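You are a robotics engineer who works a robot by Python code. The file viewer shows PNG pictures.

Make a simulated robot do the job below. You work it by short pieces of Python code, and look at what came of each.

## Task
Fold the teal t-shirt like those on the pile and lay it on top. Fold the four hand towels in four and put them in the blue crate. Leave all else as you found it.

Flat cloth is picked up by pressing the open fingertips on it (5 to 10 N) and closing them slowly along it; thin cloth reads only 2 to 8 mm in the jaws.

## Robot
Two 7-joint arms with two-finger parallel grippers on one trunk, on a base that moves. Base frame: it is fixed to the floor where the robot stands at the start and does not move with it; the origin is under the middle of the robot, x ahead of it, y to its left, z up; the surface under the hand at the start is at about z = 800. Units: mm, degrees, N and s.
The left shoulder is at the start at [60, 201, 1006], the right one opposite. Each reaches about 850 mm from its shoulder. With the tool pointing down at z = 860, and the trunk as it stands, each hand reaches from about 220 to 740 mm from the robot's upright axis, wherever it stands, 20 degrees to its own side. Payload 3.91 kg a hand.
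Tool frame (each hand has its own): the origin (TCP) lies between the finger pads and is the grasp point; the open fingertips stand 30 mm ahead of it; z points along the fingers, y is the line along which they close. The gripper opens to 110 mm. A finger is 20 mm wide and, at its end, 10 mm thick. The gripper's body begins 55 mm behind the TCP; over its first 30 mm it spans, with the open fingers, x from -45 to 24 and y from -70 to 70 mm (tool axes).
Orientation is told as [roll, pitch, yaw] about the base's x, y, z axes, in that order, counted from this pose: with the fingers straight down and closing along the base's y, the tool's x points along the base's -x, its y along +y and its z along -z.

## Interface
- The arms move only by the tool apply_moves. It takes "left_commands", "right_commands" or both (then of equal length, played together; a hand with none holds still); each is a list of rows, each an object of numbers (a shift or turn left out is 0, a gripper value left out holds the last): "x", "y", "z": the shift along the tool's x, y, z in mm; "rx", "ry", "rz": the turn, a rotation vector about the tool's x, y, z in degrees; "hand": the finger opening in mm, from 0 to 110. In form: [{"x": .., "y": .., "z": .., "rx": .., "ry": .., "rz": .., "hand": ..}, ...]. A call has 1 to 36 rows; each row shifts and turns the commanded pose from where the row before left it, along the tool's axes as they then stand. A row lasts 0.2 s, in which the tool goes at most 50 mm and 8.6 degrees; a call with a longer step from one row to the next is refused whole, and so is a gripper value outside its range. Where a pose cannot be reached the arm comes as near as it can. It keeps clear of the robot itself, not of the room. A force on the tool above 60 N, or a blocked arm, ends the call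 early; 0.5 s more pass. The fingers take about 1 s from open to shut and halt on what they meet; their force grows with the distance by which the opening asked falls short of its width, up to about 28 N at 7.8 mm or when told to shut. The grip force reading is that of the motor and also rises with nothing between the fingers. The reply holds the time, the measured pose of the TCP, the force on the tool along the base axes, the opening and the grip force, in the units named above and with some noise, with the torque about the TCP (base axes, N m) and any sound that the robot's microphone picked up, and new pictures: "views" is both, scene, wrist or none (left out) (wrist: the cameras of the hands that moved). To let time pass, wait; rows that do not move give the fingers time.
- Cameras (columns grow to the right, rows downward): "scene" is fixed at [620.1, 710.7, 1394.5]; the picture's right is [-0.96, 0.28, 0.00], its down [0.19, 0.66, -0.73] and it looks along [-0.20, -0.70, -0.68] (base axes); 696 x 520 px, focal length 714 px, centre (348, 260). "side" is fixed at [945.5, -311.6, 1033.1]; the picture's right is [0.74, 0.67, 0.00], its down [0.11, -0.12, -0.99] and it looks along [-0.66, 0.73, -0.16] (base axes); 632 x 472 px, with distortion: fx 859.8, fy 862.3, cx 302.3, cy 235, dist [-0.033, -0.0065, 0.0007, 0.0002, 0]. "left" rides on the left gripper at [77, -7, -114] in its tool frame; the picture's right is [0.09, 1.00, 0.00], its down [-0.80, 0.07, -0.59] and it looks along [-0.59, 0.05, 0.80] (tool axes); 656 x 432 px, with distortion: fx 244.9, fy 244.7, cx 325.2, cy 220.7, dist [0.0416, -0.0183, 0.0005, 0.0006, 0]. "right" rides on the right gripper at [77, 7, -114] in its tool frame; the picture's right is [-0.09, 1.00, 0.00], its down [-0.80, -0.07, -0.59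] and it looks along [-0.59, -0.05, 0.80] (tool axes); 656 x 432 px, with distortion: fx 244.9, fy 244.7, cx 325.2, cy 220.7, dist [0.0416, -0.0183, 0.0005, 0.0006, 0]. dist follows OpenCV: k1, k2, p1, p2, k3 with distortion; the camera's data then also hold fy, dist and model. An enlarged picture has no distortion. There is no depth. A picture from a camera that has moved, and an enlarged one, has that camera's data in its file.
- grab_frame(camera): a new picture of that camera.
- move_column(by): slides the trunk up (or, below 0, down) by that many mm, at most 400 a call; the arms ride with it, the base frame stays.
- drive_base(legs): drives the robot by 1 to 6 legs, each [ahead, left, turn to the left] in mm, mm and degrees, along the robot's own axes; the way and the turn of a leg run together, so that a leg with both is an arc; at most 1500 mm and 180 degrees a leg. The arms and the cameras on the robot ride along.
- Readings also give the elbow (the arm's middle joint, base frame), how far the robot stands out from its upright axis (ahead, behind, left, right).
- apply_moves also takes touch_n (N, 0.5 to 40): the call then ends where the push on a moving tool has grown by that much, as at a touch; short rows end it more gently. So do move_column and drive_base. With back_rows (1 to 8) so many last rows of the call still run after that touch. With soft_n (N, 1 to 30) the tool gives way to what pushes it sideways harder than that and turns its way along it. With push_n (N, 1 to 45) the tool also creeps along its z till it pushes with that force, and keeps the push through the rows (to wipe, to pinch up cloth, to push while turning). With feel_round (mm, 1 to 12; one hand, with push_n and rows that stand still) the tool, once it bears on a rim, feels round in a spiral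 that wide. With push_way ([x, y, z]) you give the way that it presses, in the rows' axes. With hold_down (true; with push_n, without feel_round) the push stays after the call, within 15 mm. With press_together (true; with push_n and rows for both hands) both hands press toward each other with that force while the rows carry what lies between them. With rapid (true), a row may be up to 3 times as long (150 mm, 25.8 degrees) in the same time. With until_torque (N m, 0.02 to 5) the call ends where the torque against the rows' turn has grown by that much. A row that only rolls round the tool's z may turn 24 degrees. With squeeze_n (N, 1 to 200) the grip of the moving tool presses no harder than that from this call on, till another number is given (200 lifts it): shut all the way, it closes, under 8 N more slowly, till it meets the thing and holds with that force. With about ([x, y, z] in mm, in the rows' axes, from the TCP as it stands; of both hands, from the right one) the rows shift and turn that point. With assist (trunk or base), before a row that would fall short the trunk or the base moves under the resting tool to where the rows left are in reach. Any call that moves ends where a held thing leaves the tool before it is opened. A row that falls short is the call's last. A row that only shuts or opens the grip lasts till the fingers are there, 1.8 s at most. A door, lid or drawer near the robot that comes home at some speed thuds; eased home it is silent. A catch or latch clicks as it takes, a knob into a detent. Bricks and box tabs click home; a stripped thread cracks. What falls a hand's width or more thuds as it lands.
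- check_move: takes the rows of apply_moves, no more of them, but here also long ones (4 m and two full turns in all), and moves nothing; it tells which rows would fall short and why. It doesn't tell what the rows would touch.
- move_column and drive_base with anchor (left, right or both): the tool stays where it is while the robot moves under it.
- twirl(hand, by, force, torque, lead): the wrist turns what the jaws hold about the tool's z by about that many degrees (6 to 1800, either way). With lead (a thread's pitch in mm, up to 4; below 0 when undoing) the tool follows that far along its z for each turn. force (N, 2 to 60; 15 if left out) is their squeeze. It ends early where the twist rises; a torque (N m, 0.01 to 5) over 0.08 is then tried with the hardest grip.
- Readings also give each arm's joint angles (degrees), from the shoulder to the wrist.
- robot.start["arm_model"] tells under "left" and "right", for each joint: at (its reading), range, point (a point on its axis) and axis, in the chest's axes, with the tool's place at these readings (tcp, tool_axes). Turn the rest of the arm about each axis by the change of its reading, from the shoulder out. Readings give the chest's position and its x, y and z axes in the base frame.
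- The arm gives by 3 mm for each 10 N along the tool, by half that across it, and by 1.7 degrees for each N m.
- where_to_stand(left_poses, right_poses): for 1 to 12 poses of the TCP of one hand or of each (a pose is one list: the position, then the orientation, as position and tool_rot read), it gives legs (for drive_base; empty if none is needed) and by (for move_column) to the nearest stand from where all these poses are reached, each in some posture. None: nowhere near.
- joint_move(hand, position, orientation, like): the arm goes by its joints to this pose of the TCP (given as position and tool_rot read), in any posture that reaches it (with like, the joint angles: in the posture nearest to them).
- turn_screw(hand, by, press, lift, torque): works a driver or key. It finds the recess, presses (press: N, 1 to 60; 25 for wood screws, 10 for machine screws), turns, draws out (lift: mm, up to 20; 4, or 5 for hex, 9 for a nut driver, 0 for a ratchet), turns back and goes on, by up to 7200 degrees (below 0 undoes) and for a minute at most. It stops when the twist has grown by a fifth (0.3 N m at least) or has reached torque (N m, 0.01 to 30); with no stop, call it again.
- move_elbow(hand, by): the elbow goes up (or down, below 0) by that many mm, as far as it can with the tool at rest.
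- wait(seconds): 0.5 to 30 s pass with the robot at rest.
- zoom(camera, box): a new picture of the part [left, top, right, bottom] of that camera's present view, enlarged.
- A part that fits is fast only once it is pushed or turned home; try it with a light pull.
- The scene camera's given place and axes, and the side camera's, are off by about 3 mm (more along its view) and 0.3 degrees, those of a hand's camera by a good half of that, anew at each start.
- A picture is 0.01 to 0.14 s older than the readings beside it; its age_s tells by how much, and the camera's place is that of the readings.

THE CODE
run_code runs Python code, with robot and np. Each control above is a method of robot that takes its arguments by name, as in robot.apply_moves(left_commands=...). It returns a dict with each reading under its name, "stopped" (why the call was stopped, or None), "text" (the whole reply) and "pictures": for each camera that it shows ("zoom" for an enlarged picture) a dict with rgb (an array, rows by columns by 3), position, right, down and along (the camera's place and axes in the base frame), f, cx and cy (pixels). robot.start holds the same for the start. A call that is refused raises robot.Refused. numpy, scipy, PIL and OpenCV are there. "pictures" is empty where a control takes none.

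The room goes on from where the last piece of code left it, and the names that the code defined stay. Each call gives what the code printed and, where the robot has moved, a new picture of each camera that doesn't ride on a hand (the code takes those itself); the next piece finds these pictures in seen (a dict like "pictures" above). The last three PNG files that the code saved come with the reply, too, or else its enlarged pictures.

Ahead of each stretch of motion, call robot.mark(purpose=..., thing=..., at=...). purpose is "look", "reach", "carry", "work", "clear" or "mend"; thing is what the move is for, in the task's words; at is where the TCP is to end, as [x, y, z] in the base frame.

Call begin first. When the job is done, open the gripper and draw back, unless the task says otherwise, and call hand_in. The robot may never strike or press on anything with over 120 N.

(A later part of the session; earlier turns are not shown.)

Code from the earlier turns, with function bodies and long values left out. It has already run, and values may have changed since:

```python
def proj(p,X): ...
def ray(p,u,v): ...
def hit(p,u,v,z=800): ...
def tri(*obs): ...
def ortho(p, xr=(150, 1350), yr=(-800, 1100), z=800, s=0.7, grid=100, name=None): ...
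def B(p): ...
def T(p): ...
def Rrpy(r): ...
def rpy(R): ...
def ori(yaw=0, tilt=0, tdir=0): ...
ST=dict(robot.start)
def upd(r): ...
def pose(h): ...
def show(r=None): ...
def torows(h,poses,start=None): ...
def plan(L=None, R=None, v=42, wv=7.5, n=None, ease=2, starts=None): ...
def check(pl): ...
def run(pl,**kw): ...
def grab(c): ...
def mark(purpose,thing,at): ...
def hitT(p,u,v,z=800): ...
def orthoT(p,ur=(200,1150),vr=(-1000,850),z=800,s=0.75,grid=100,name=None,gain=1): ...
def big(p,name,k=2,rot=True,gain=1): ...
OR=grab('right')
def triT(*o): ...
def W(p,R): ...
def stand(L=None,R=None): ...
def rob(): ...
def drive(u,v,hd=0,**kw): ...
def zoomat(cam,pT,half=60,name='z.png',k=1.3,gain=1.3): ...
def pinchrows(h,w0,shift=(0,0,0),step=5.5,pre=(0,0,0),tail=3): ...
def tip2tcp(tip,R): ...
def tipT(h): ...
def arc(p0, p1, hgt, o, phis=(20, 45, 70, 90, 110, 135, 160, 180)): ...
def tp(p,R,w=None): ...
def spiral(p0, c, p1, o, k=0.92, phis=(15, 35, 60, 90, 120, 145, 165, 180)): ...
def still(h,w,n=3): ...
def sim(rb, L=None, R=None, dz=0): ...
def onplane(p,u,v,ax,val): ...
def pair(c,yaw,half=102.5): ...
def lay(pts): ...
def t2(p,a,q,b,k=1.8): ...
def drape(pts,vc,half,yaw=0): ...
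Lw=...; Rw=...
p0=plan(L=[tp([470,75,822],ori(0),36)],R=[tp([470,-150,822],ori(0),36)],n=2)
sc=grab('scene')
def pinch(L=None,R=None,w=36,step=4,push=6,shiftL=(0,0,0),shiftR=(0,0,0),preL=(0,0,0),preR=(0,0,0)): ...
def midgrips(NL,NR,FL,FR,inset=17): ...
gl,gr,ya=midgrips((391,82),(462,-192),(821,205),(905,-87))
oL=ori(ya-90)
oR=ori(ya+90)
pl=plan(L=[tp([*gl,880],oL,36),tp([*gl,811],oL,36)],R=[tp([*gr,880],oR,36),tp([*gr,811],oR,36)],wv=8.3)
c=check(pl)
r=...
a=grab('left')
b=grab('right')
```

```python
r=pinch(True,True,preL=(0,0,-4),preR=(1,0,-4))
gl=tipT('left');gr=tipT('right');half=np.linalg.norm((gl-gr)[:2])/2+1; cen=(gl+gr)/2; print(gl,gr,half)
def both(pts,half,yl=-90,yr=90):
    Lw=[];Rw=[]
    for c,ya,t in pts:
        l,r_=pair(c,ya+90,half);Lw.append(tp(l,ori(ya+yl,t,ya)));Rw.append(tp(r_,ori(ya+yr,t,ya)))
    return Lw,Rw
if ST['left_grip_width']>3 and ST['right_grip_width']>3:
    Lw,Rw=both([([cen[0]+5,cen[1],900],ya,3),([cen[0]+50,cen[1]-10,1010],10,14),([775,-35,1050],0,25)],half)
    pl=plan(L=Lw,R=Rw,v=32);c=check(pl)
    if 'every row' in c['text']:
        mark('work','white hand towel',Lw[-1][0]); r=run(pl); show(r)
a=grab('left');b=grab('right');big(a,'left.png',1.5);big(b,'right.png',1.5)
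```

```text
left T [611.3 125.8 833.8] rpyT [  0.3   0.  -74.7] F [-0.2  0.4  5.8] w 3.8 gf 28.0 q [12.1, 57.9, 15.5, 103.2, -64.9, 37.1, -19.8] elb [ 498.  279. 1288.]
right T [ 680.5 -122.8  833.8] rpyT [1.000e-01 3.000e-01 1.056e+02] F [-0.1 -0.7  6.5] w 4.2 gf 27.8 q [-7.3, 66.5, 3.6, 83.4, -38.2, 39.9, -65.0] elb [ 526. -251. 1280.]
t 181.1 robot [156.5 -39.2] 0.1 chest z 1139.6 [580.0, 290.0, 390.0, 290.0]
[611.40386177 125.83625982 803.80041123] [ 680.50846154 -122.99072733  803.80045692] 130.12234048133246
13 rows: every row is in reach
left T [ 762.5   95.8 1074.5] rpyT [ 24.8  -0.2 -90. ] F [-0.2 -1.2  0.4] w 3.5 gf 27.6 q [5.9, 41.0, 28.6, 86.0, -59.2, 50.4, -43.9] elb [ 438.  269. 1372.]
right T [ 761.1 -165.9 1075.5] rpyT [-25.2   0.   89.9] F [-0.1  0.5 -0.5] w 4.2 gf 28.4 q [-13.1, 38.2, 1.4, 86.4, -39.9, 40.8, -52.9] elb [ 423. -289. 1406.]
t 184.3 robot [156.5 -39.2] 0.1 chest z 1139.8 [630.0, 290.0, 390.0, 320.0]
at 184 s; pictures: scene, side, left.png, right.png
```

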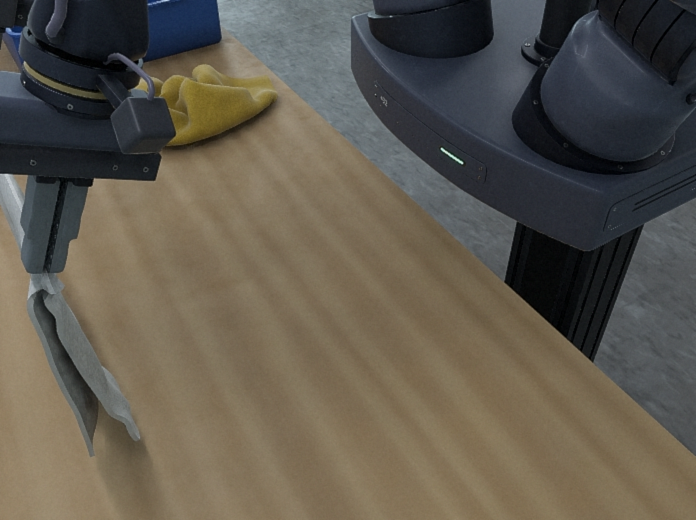

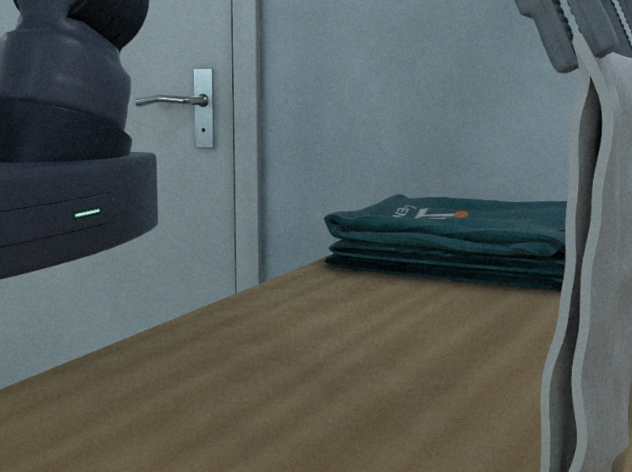

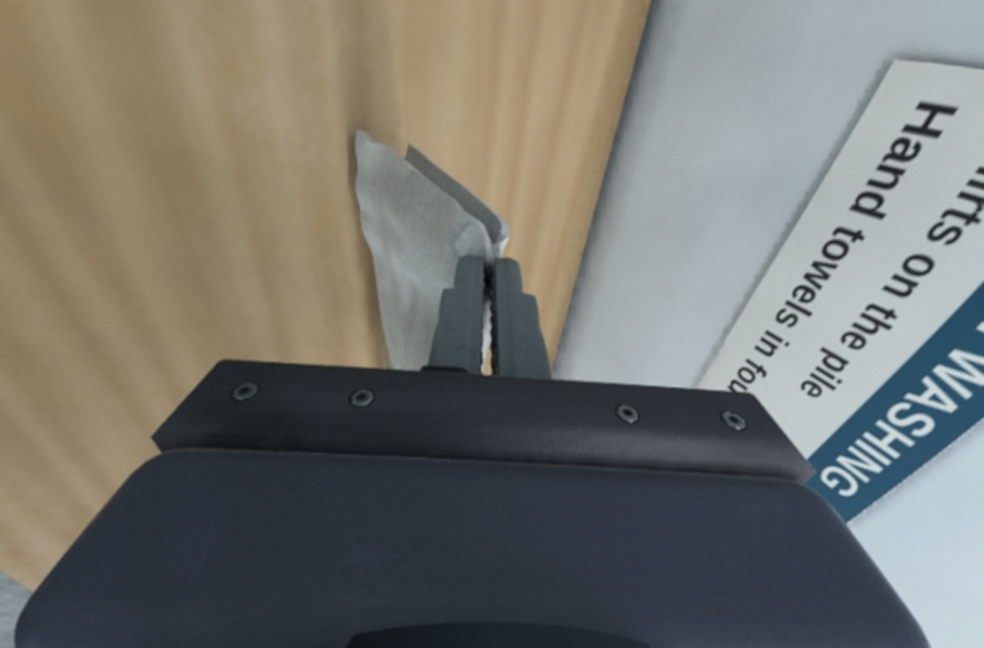

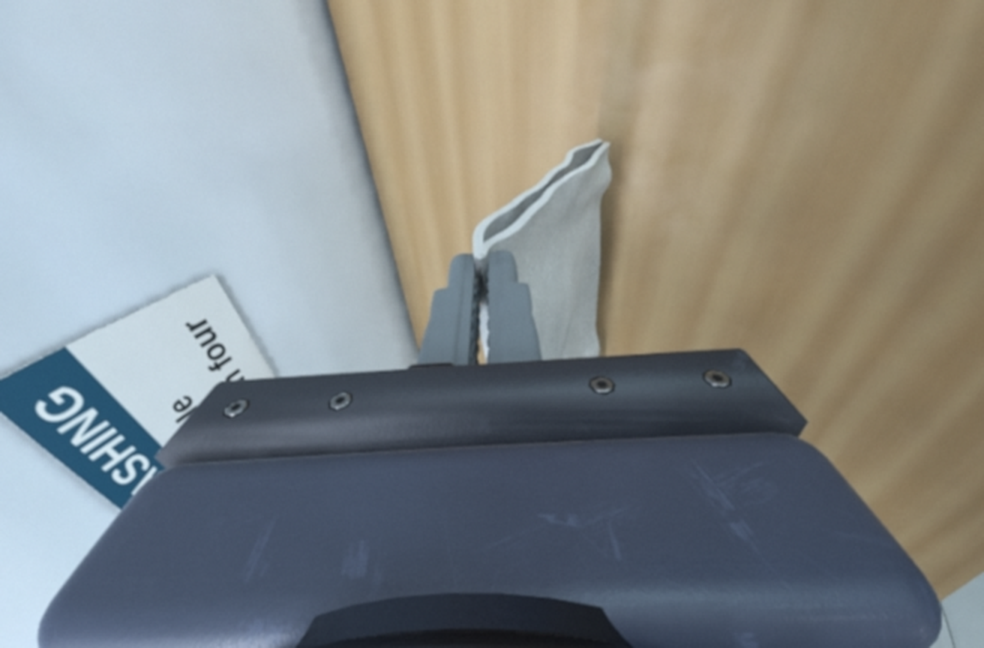

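```python
Lw,Rw=both([([760,-35,1018],0,26),([730,-35,995],0,26),([675,-35,965],0,26),([595,-35,905],0,26),([535,-35,848],0,26),([505,-35,819],0,26)],half)
pl=plan(L=Lw,R=Rw,v=28);c=check(pl)
if 'every row' in c['text']:
    mark('work','white hand towel',Lw[-1][0]); r=run(pl); show(r)
a=grab('left');b=grab('right');big(a,'left.png',1.5);big(b,'right.png',1.5);sc=grab('scene');orthoT(sc,ur=(400,850),vr=(-250,200),s=2,grid=50,name='oS.png',z=808,gain=1.2);
```

```text
15 rows: every row is in reach
left T [492.   95.2 845.6] rpyT [ 26.    0.  -89.7] F [ 0.1 -0.1  0.6] w 3.5 gf 27.5 q [10.0, 62.8, 16.5, 140.2, -144.6, 58.8, 50.8] elb [ 514.  263. 1267.]
right T [ 491.6 -164.4  846.5] rpyT [-25.8  -0.1  89.9] F [ 0.3 -0.3  0. ] w 4.2 gf 27.9 q [-65.3, 86.6, -48.4, 139.7, -23.9, -43.5, -17.2] elb [ 359.   39. 1263.]
t 190.1 robot [156.5 -39.2] 0.1 chest z 1139.5 [420.0, 290.0, 380.0, 290.0]
at 190 s; pictures: scene, side, left.png, right.png, oS.png
```

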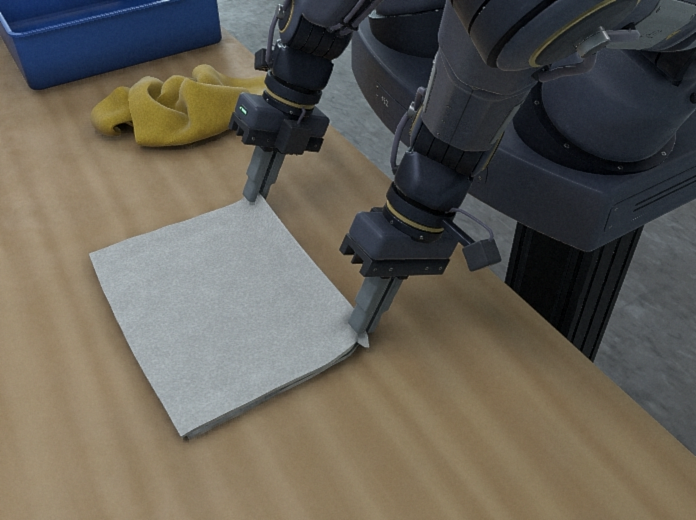

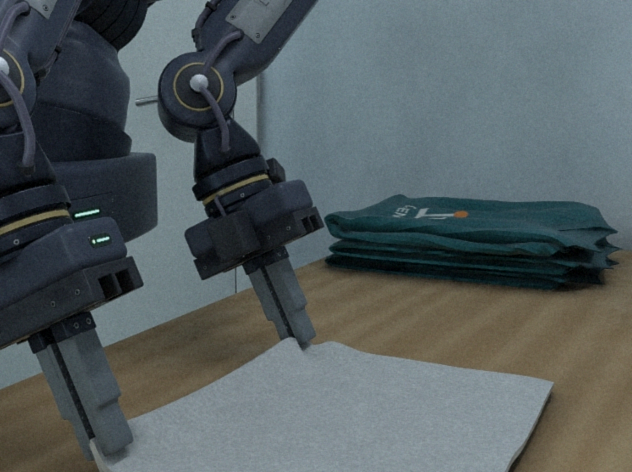

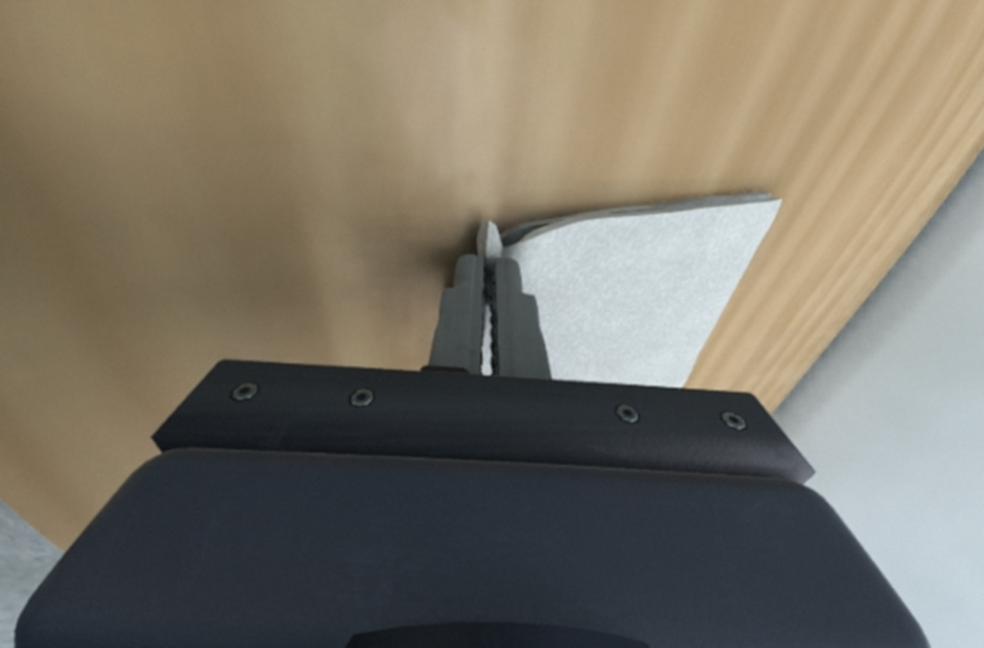

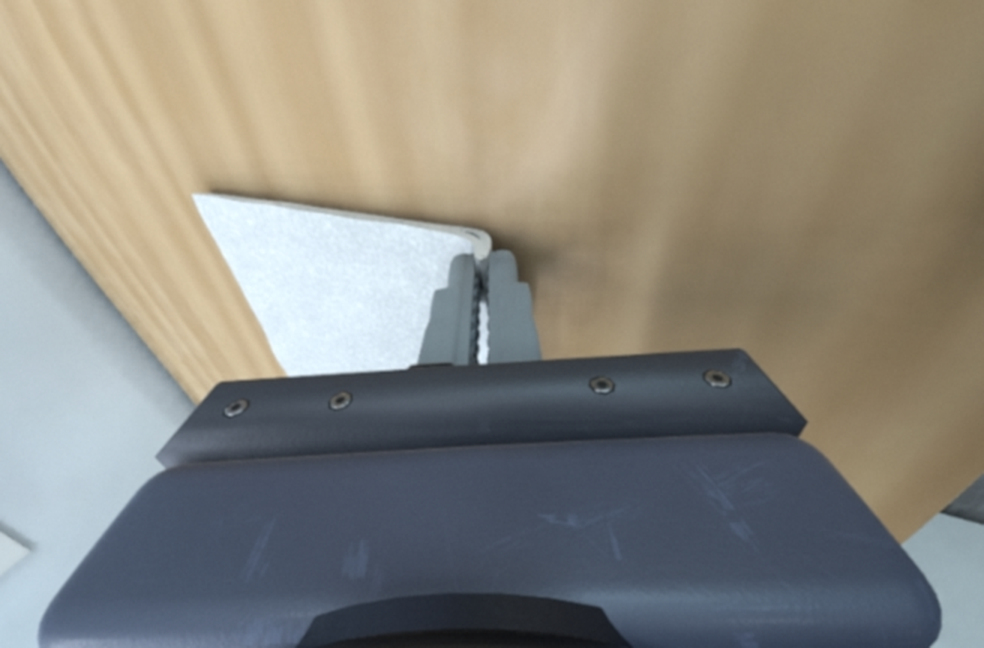

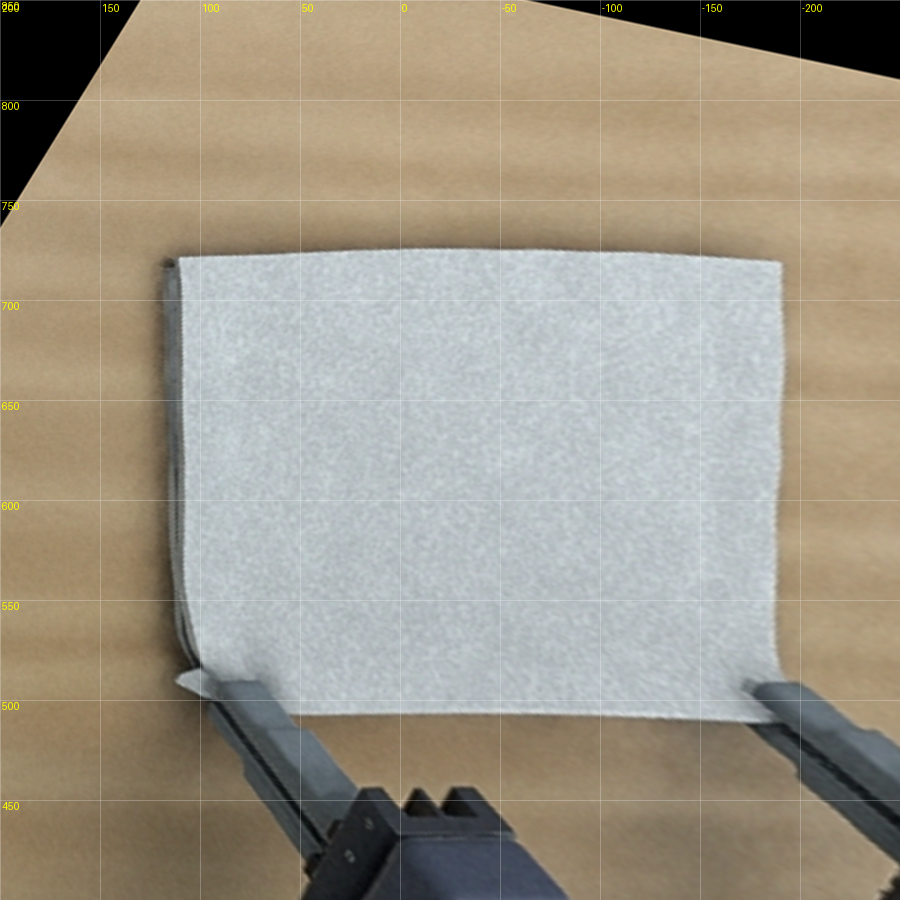

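```python
for nm,uv,z in [('rim near-left',(418,112),902),('rim near-right',(110,150),902),('rim far-right',(330,430),902),('rim far-left',(520,415),902),('floor near-right',(205,150),803),('floor far-right',(347,378),803),('foot near-left',(440,100),800),('foot far-left',(527,362),800)]:
    print(nm,hitT(OR,uv[0]/2,uv[1]/2,z).round())
mark('clear','white hand towel',[520,-38,950])
Lw,Rw=both([([498,-35,819],0,26)],half);Lw=[Lw[0][:2]+(26,)];Rw=[Rw[0][:2]+(26,)]
p0=plan(L=Lw,R=Rw,n=2); r=run({h:x+[dict(x=0.)] for h,x in p0.items()})
Lw,Rw=both([([486,-35,850],0,20)],half)
pl=plan(L=Lw+[tp([600,80,920],ori(-45),44),tp([698,-38,900],ori(0),44)],R=Rw+[tp([505,-140,920],ori(45),44),tp([512,-38,900],ori(0),44)],wv=8.3);c=check(pl)
if 'every row' in c['text']:
    mark('reach','white hand towel',[698,-38,930]); r=run(pl); show(r)
sc=grab('scene');orthoT(sc,ur=(400,850),vr=(-250,200),s=2,grid=50,name='oS.png',z=809,gain=1.2);a=grab('left');b=grab('right');orthoT(a,ur=(400,850),vr=(-250,200),s=2,grid=50,name='oL.png',z=809,gain=1.2);orthoT(b,ur=(400,850),vr=(-250,200),s=2,grid=50,name='oR.png',z=809,gain=1.1);
```

```text
rim near-left [ 330. -608.  902.]
rim near-right [ 333. -882.  902.]
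rim far-right [ 680. -888.  902.]
rim far-left [ 679. -623.  902.]
floor near-right [ 364. -880.  803.]
floor far-right [ 668. -899.  803.]
foot near-left [ 343. -622.  800.]
foot far-left [ 667. -626.  800.]
15 rows: every row is in reach
left T [698.3 -38.6 930.6] rpyT [-0.1  0.3  0.2] F [-0.  -0.1  0.1] w 44.4 gf 0.1 q [-9.7, 64.4, 20.1, 74.2, -43.9, 59.6, 48.6] elb [ 519.  163. 1295.]
right T [510.9 -37.7 929.7] rpyT [ 0.  -0.2 -0. ] F [-0.1 -0.2 -0.2] w 44.1 gf 0.1 q [-46.6, 50.0, -16.3, 114.1, -8.7, 28.8, 42.7] elb [ 396. -140. 1409.]
t 194.9 robot [156.5 -39.2] 0.1 chest z 1139.7 [600.0, 290.0, 290.0, 300.0]
at 195 s; pictures: scene, side, oS.png, oL.png, oR.png
```

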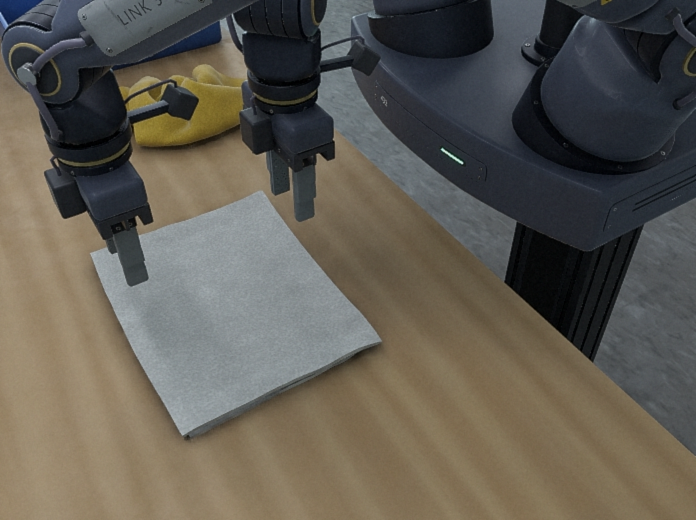

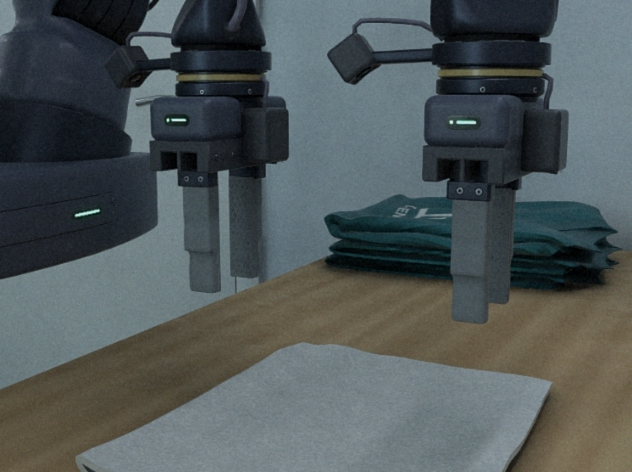

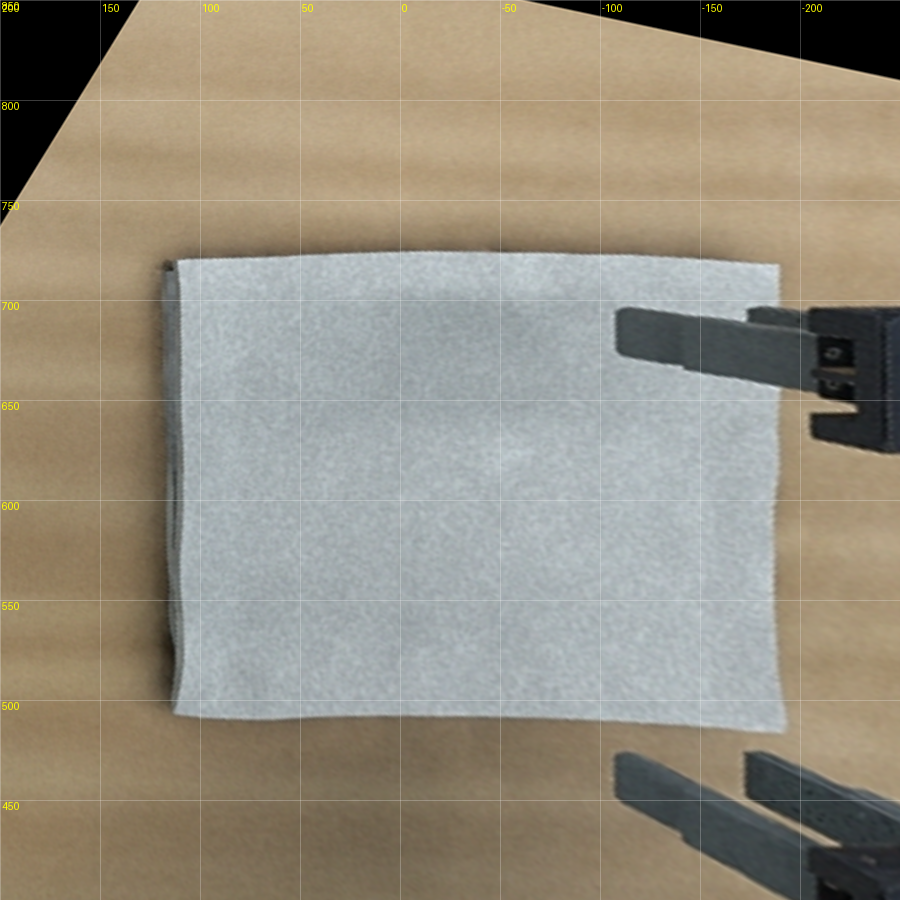

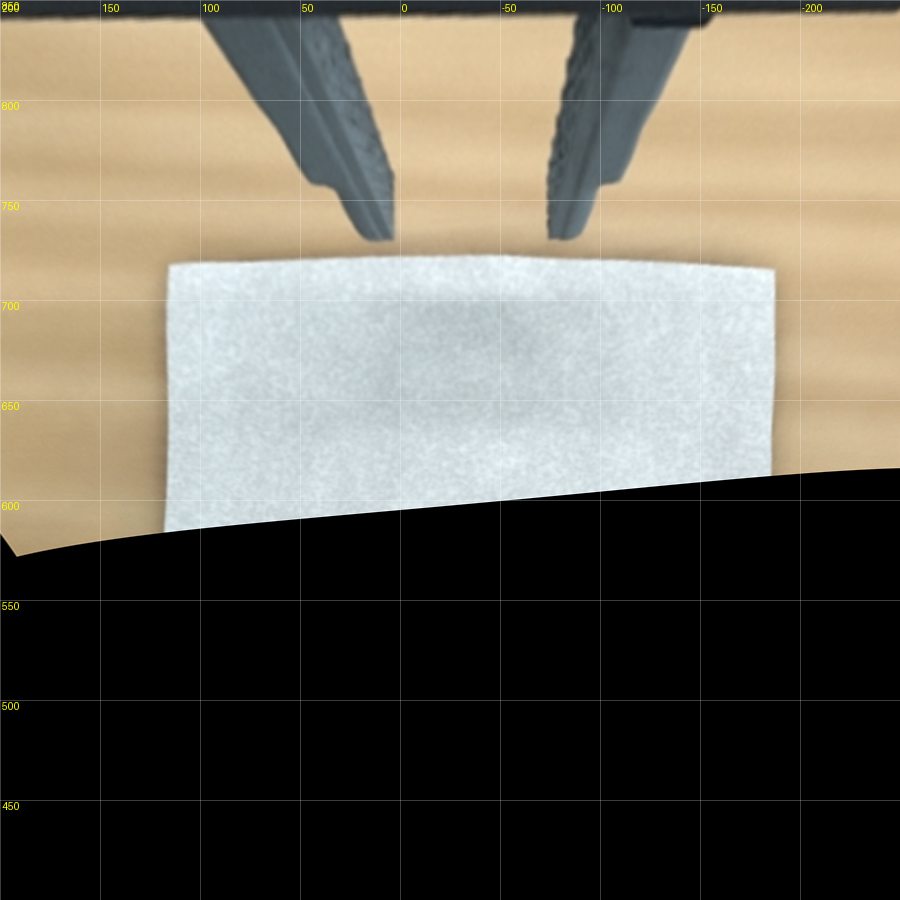

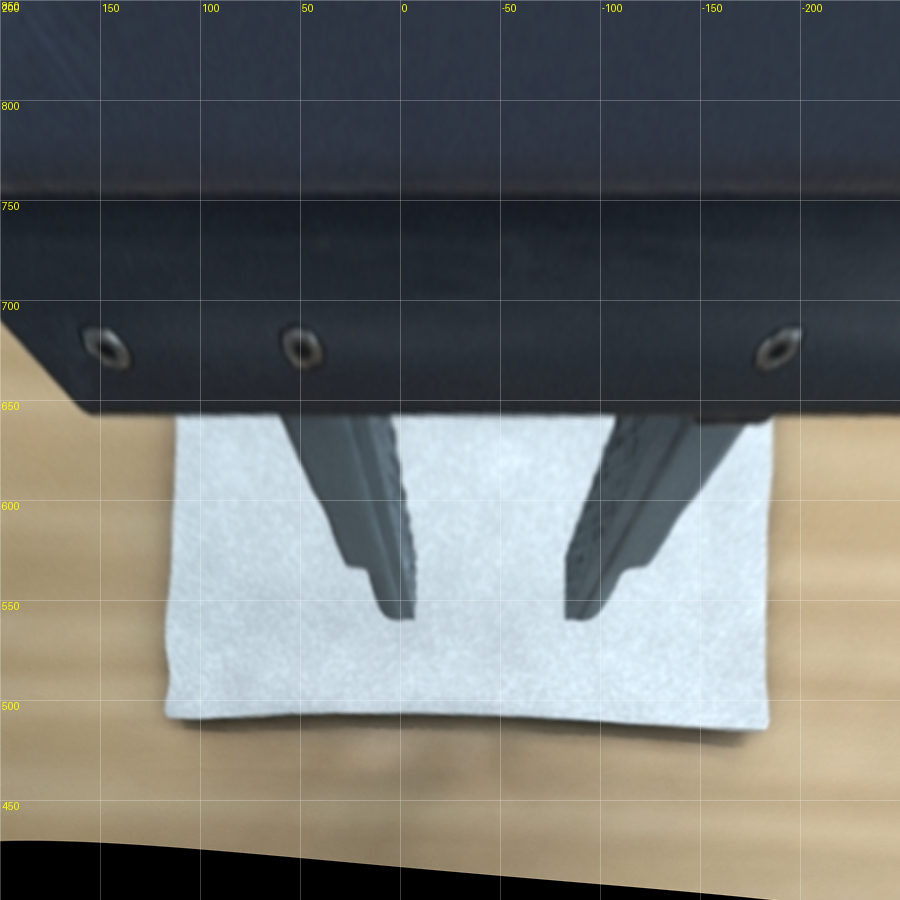

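```python
mark('reach','white hand towel',[697,-40,838])
r=run(plan(L=[tp([697,-40,816],ori(0))],R=[tp([511,-40,818],ori(0))],v=35,ease=1))
r=pinch(True,True,w=44,push=7,preL=(0,0,-4),preR=(0,0,-5)); print(tipT('left'),tipT('right'))
zoomat('left',tipT('left'),130,'z1.png',gain=1.2);zoomat('right',tipT('right'),130,'z2.png',gain=1.1);zoomat('side',[620,-40,820],200,'z3.png',gain=1.7);
```

```text
left T [697.2 -40.5 837.8] rpyT [-0.1 -0.5 -0.3] F [-1.2 -0.9  7.4] w 8.0 gf 25.3 q [-9.3, 74.3, 15.1, 72.3, -47.3, 49.7, 49.9] elb [ 539.  143. 1244.]
right T [511.7 -40.  837. ] rpyT [-0.1 -0.4  0.2] F [ 0.9 -0.7  6.8] w 8.0 gf 27.8 q [-42.5, 65.4, -16.1, 111.5, -8.5, 15.3, 42.5] elb [ 445.  -95. 1343.]
t 199.6 robot [156.6 -39.2] 0.1 chest z 1139.8 [590.0, 290.0, 290.0, 300.0]
[697.44001824 -40.54766396 807.801188  ] [511.95231295 -40.08542884 807.00077677]
at 200 s; pictures: scene, side, z1.png, z2.png, z3.png
```

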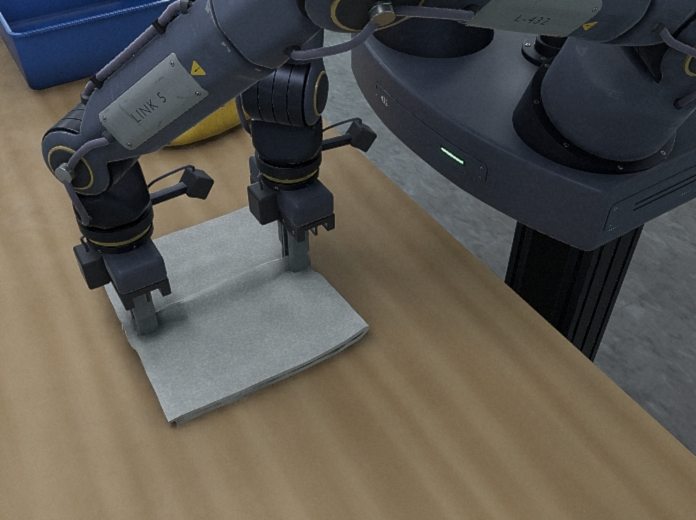

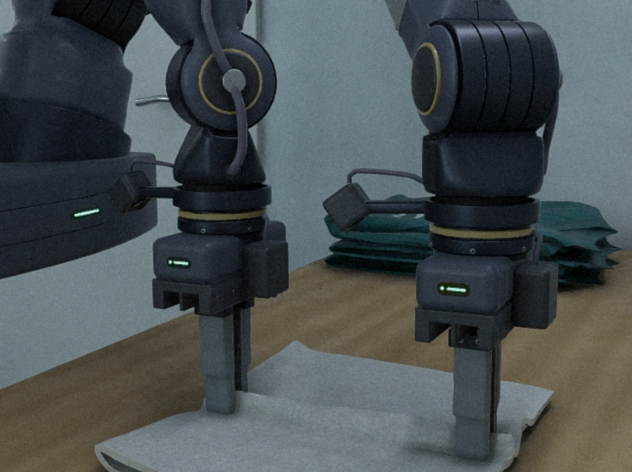

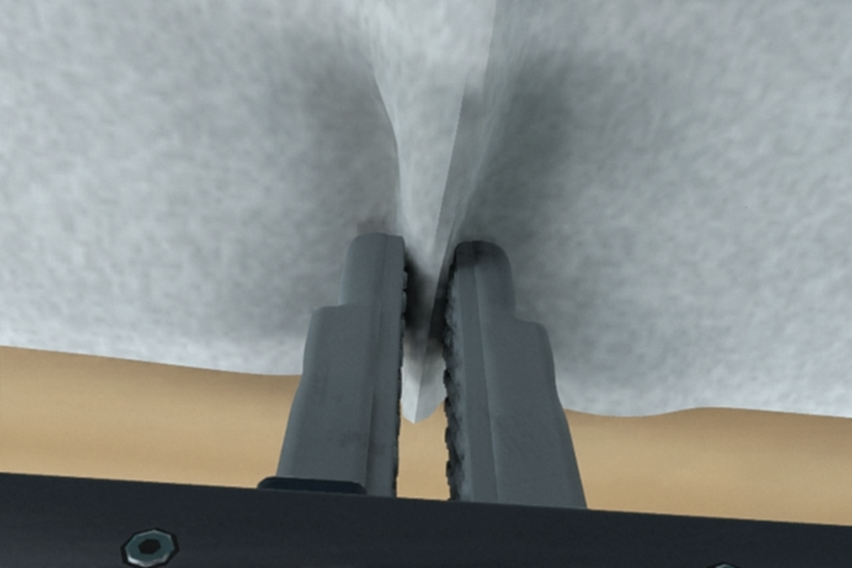

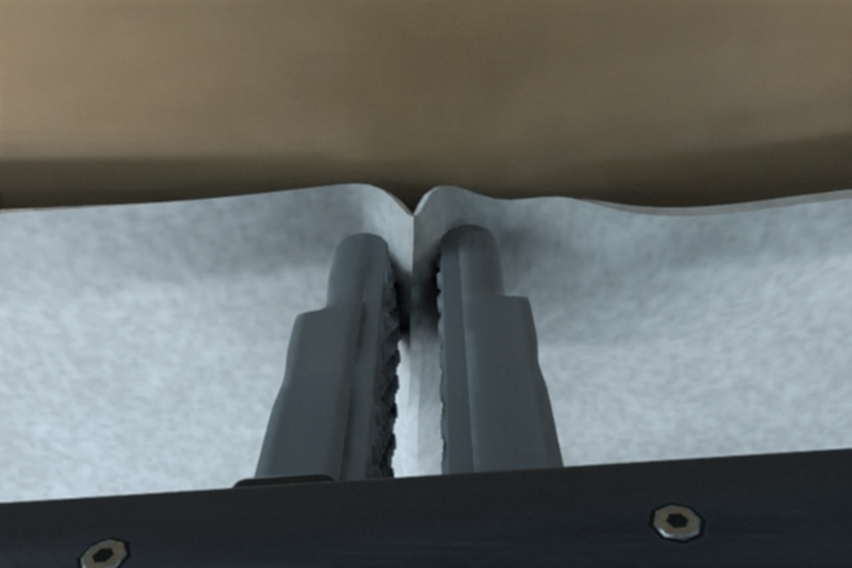

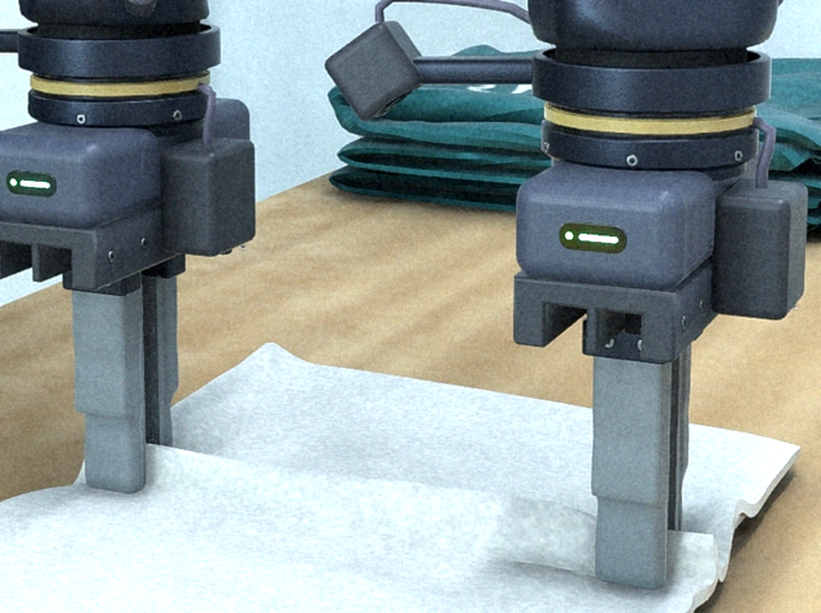

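```python
def both2(pts,half,yl=0,yr=0):
    # pts: centre, azimuth from the right to the left hand, tilt (toward azimuth-90)
    Lw=[];Rw=[]
    for c,az,t in pts:
        l,r_=pair(c,az,half);Lw.append(tp(l,ori(az+yl,t,az-90)));Rw.append(tp(r_,ori(az+yr,t,az-90)))
    return Lw,Rw
half=93.5
Lw,Rw=both2([([606,-40,900],0,0),([615,-40,990],12,0),([650,-40,1060],55,0),([670,-40,1080],90,0)],half)
pl=plan(L=Lw,R=Rw,v=35,wv=7);c=check(pl)
if 'every row' in c['text']:
    mark('carry','white hand towel',[600,-660,1110]); r=run(pl); show(r)
    zoomat('scene',[670,-40,1000],200,'z3.png',gain=1.3)
    r=drive(95,-750,0); show(r)
a=grab('left');b=grab('right');big(a,'left.png',1.5);big(b,'right.png',1.5)
```

```text
19 rows: every row is in reach
left T [ 670.3   52.9 1107.9] rpyT [ 0.  -0.3 89.9] F [-0.2 -2.5 -0.5] w 6.3 gf 21.0 q [-16.8, 36.6, 4.9, 81.1, -23.2, 71.3, 119.9] elb [ 411.  199. 1414.]
right T [ 670.8 -134.4 1106.9] rpyT [ 0.4 -0.1 89.7] F [-0.2  2.6 -0.5] w 7.7 gf 25.8 q [-18.1, 36.7, 2.3, 80.9, -21.2, 71.1, -61.1] elb [ 410. -276. 1416.]
t 203.9 robot [156.5 -39.2] 0.1 chest z 1139.3 [570.0, 290.0, 310.0, 300.0]
STOPPED stopped in leg 1: the robot was blocked (the scanner: something stands in the base's way); the commanded pose is now the measured one
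STOPPED stopped in leg 1: the robot was blocked (the scanner: something stands in the base's way); the commanded pose is now the measured one
left T [ 614.4 -600.4 1108. ] rpyT [ 0.  -0.3 89.7] F [-0.2 -2.1 -0.4] w 6.3 gf 20.7 q [-16.8, 36.7, 4.9, 81.1, -23.2, 71.4, 119.9] elb [ 355. -454. 1414.]
right T [ 614.6 -787.3 1107. ] rpyT [ 0.4  0.  89.5] F [ 0.2  2.1 -0.4] w 7.7 gf 25.7 q [-18.1, 36.7, 2.3, 81.0, -21.2, 71.1, -61.0] elb [ 354. -928. 1416.]
t 212.5 robot [  99.8 -691.8] -0.4 chest z 1139.3 [570.0, 290.0, 310.0, 300.0]
at 213 s; pictures: scene, side, z3.png, left.png, right.png
```

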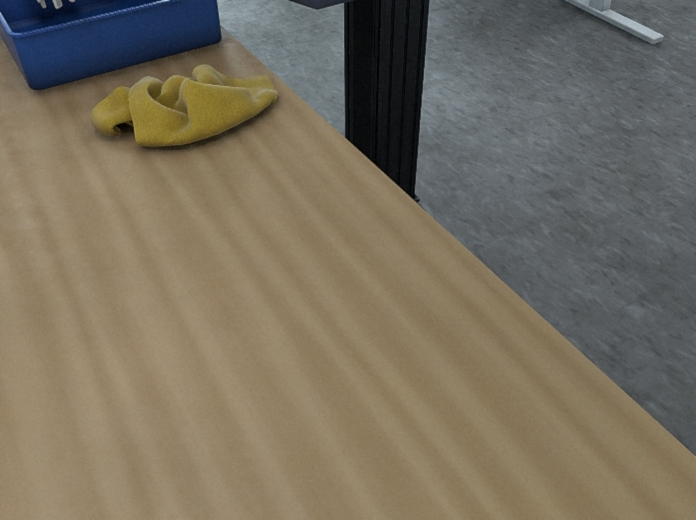

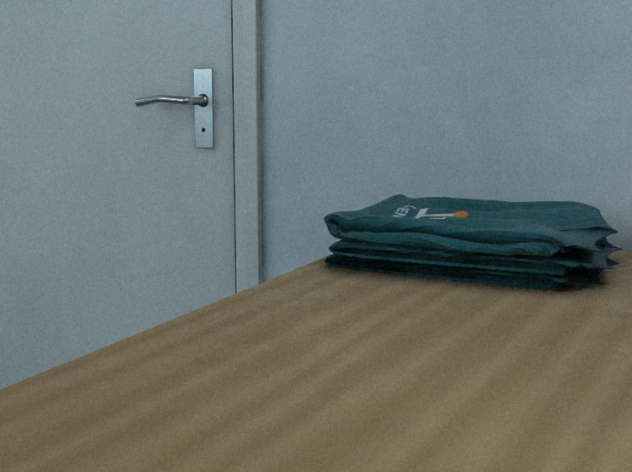

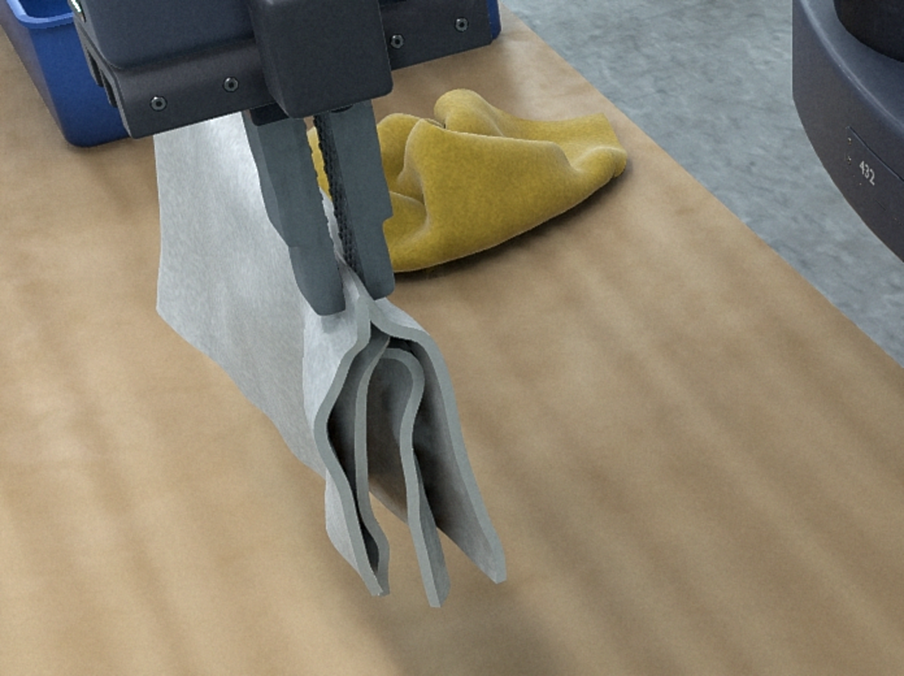

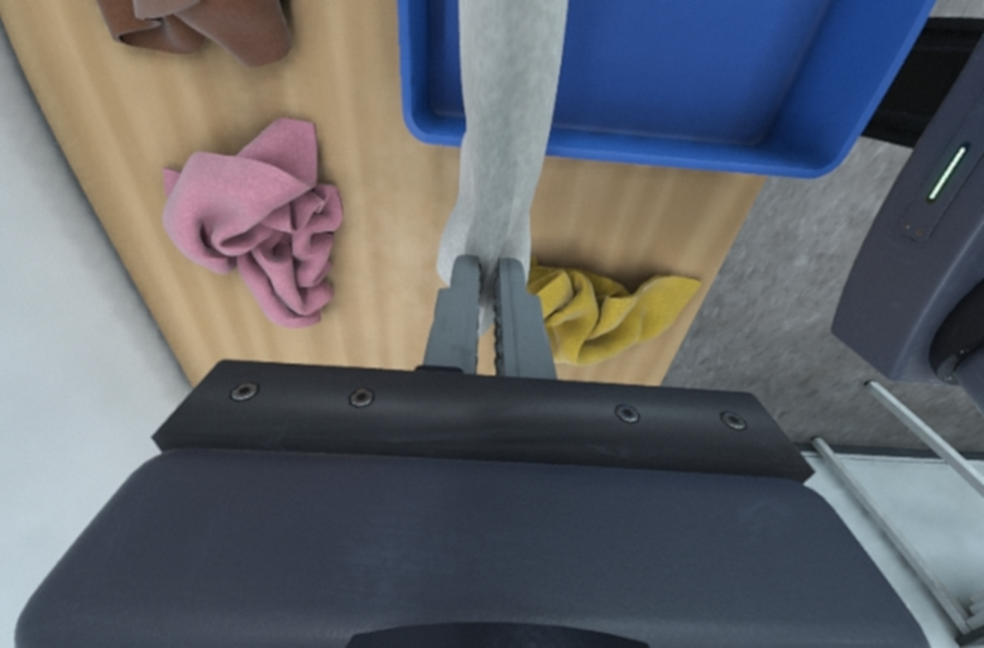

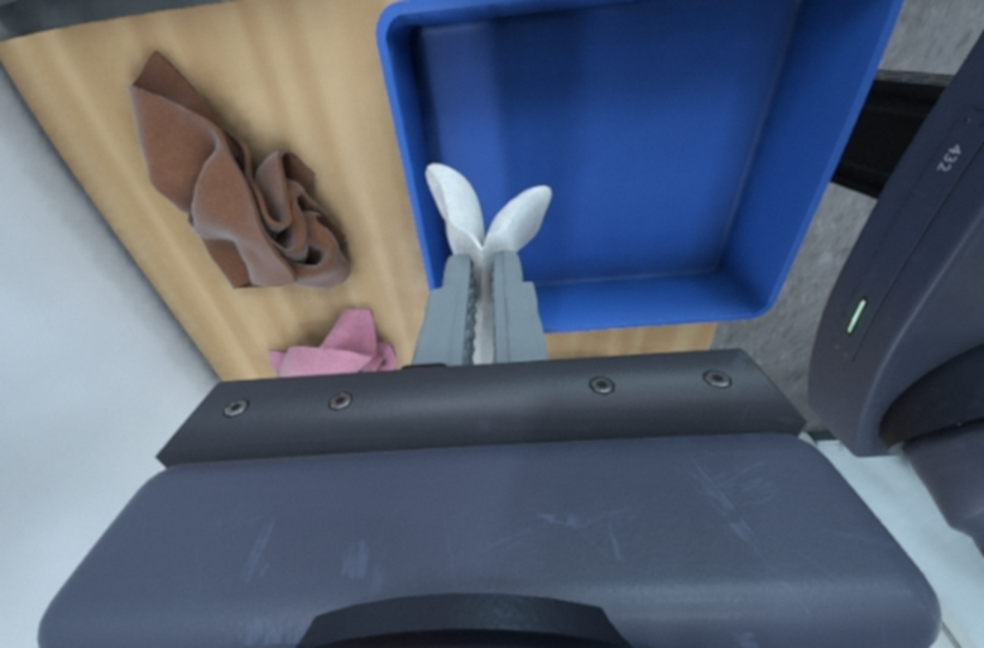

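```python
print('rim near-left',triT((a,833/1.5,172/1.5),(b,765/1.5,312/1.5)))
print('floor near-left',triT((a,762/1.5,143/1.5),(b,718/1.5,270/1.5)))
orthoT(b,ur=(280,740),vr=(-950,-560),s=2,grid=20,name='oR.png',z=902,gain=1.3);orthoT(b,ur=(280,740),vr=(-950,-560),s=2,grid=20,name='oR2.png',z=803,gain=1.6);orthoT(a,ur=(280,740),vr=(-950,-560),s=2,grid=20,name='oL.png',z=902,gain=1.3);
```

```text
rim near-left (array([ 339.3, -623.4,  901. ]), array([2.8, 2.8]))
floor near-left (array([ 346. , -628.4,  813.5]), array([1.1, 1.1]))
at 213 s; pictures: oR.png, oR2.png, oL.png
```

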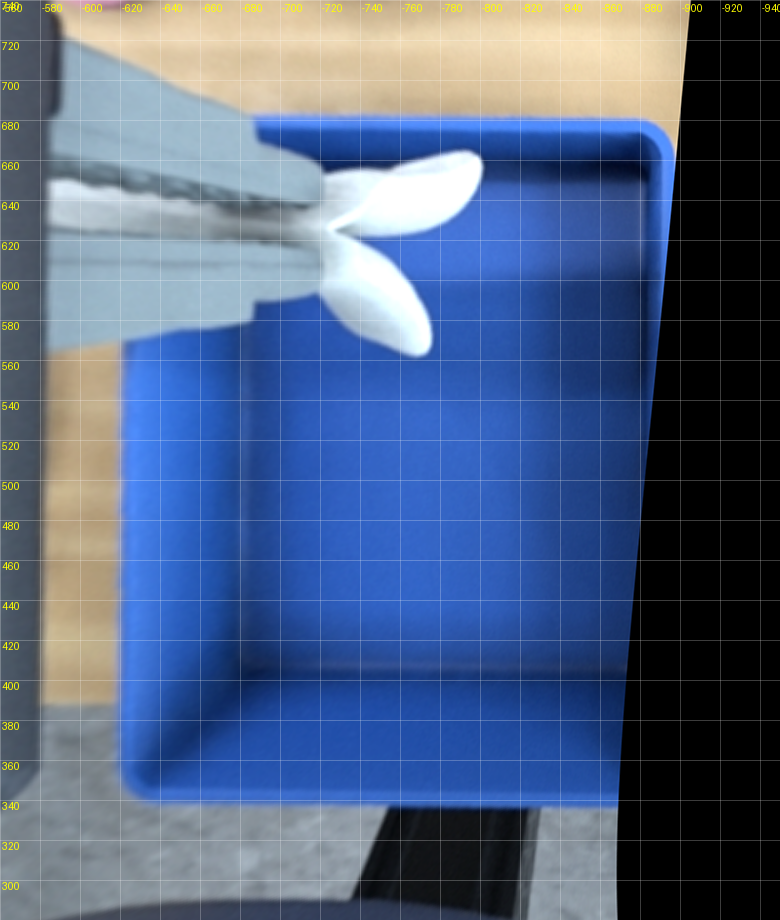

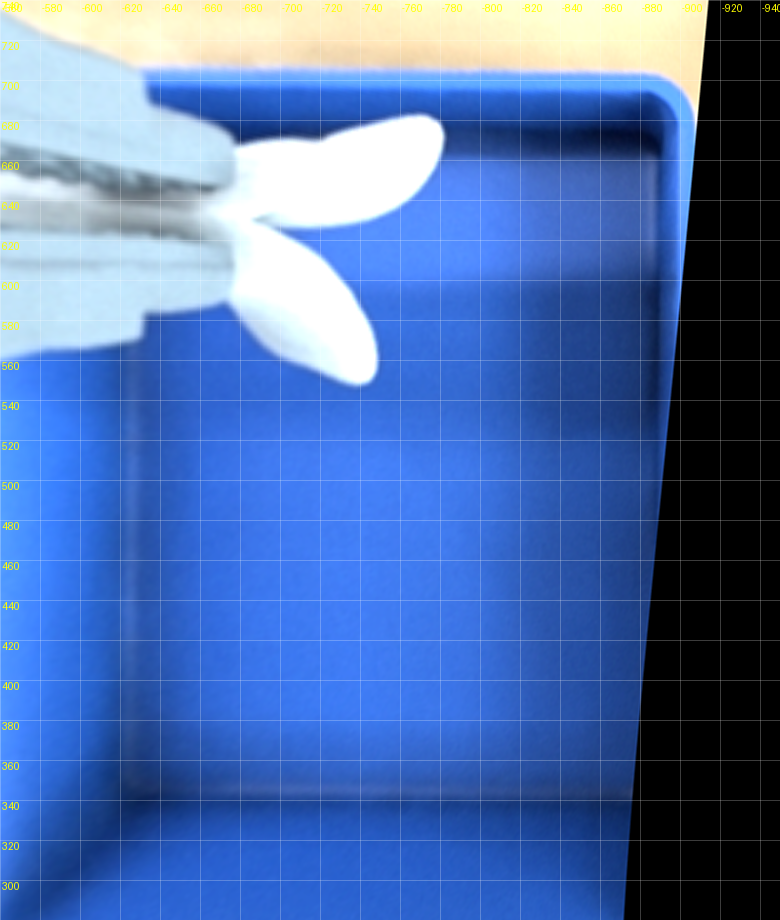

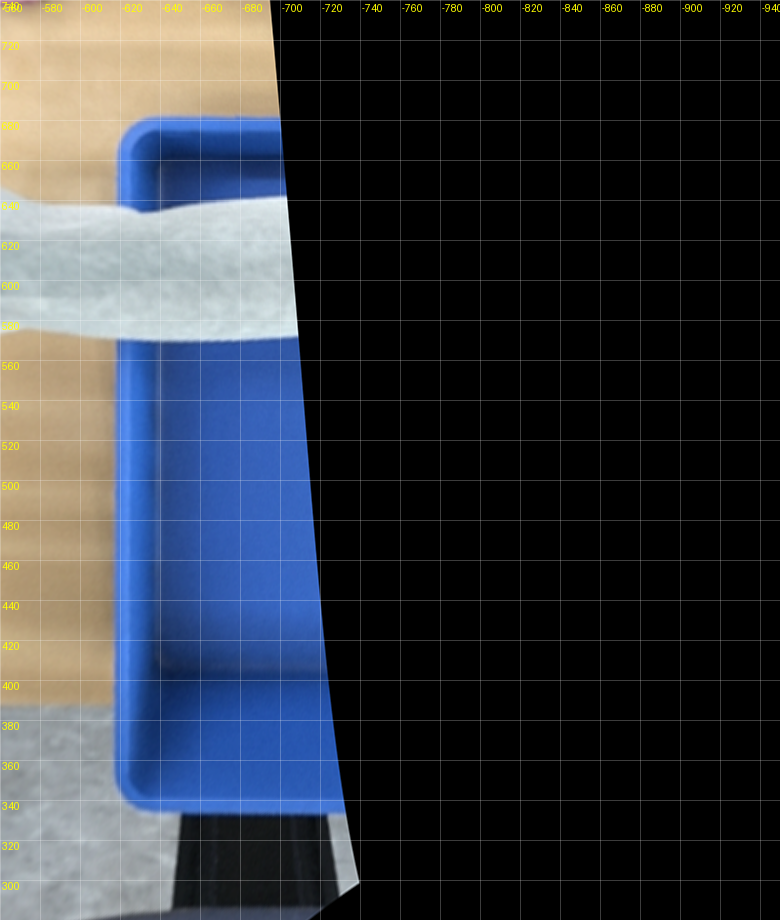

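```python
half=92.5; VC=-767
Lw,Rw=both2([([585,VC+12,1060],90,12),([575,VC,1005],90,24),([600,VC,945],90,26)],half)
L2,R2=both2([([585,VC,912],90,26),([545,VC,868],90,26),([515,VC,830],90,26)],half)
c=check(plan(L=Lw+L2,R=Rw+R2,v=25))
if 'every row' in c['text']:
    mark('carry','white hand towel',L2[-1][0]); r=run(plan(L=Lw,R=Rw,v=25)); show(r)
a=grab('left');b=grab('right');big(a,'left.png',1.5,gain=1.2);big(b,'right.png',1.5,gain=1.2)
```

```text
16 rows: every row is in reach
left T [ 586.7 -675.1  971.7] rpyT [-25.9   0.1  90.1] F [-0.1 -0.3  0.4] w 5.9 gf 19.6 q [-47.3, 49.1, -24.8, 108.6, -43.7, 16.4, 159.4] elb [ 336. -591. 1412.]
right T [ 587.3 -858.9  971.6] rpyT [-25.8   0.   90.1] F [ 0.3 -0.3 -0.4] w 7.3 gf 24.9 q [-26.7, 36.7, -24.6, 118.0, -62.0, 8.7, -25.1] elb [ 343. -901. 1426.]
t 215.9 robot [  99.7 -691.9] -0.4 chest z 1139.8 [510.0, 290.0, 300.0, 300.0]
at 216 s; pictures: scene, side, left.png, right.png
```

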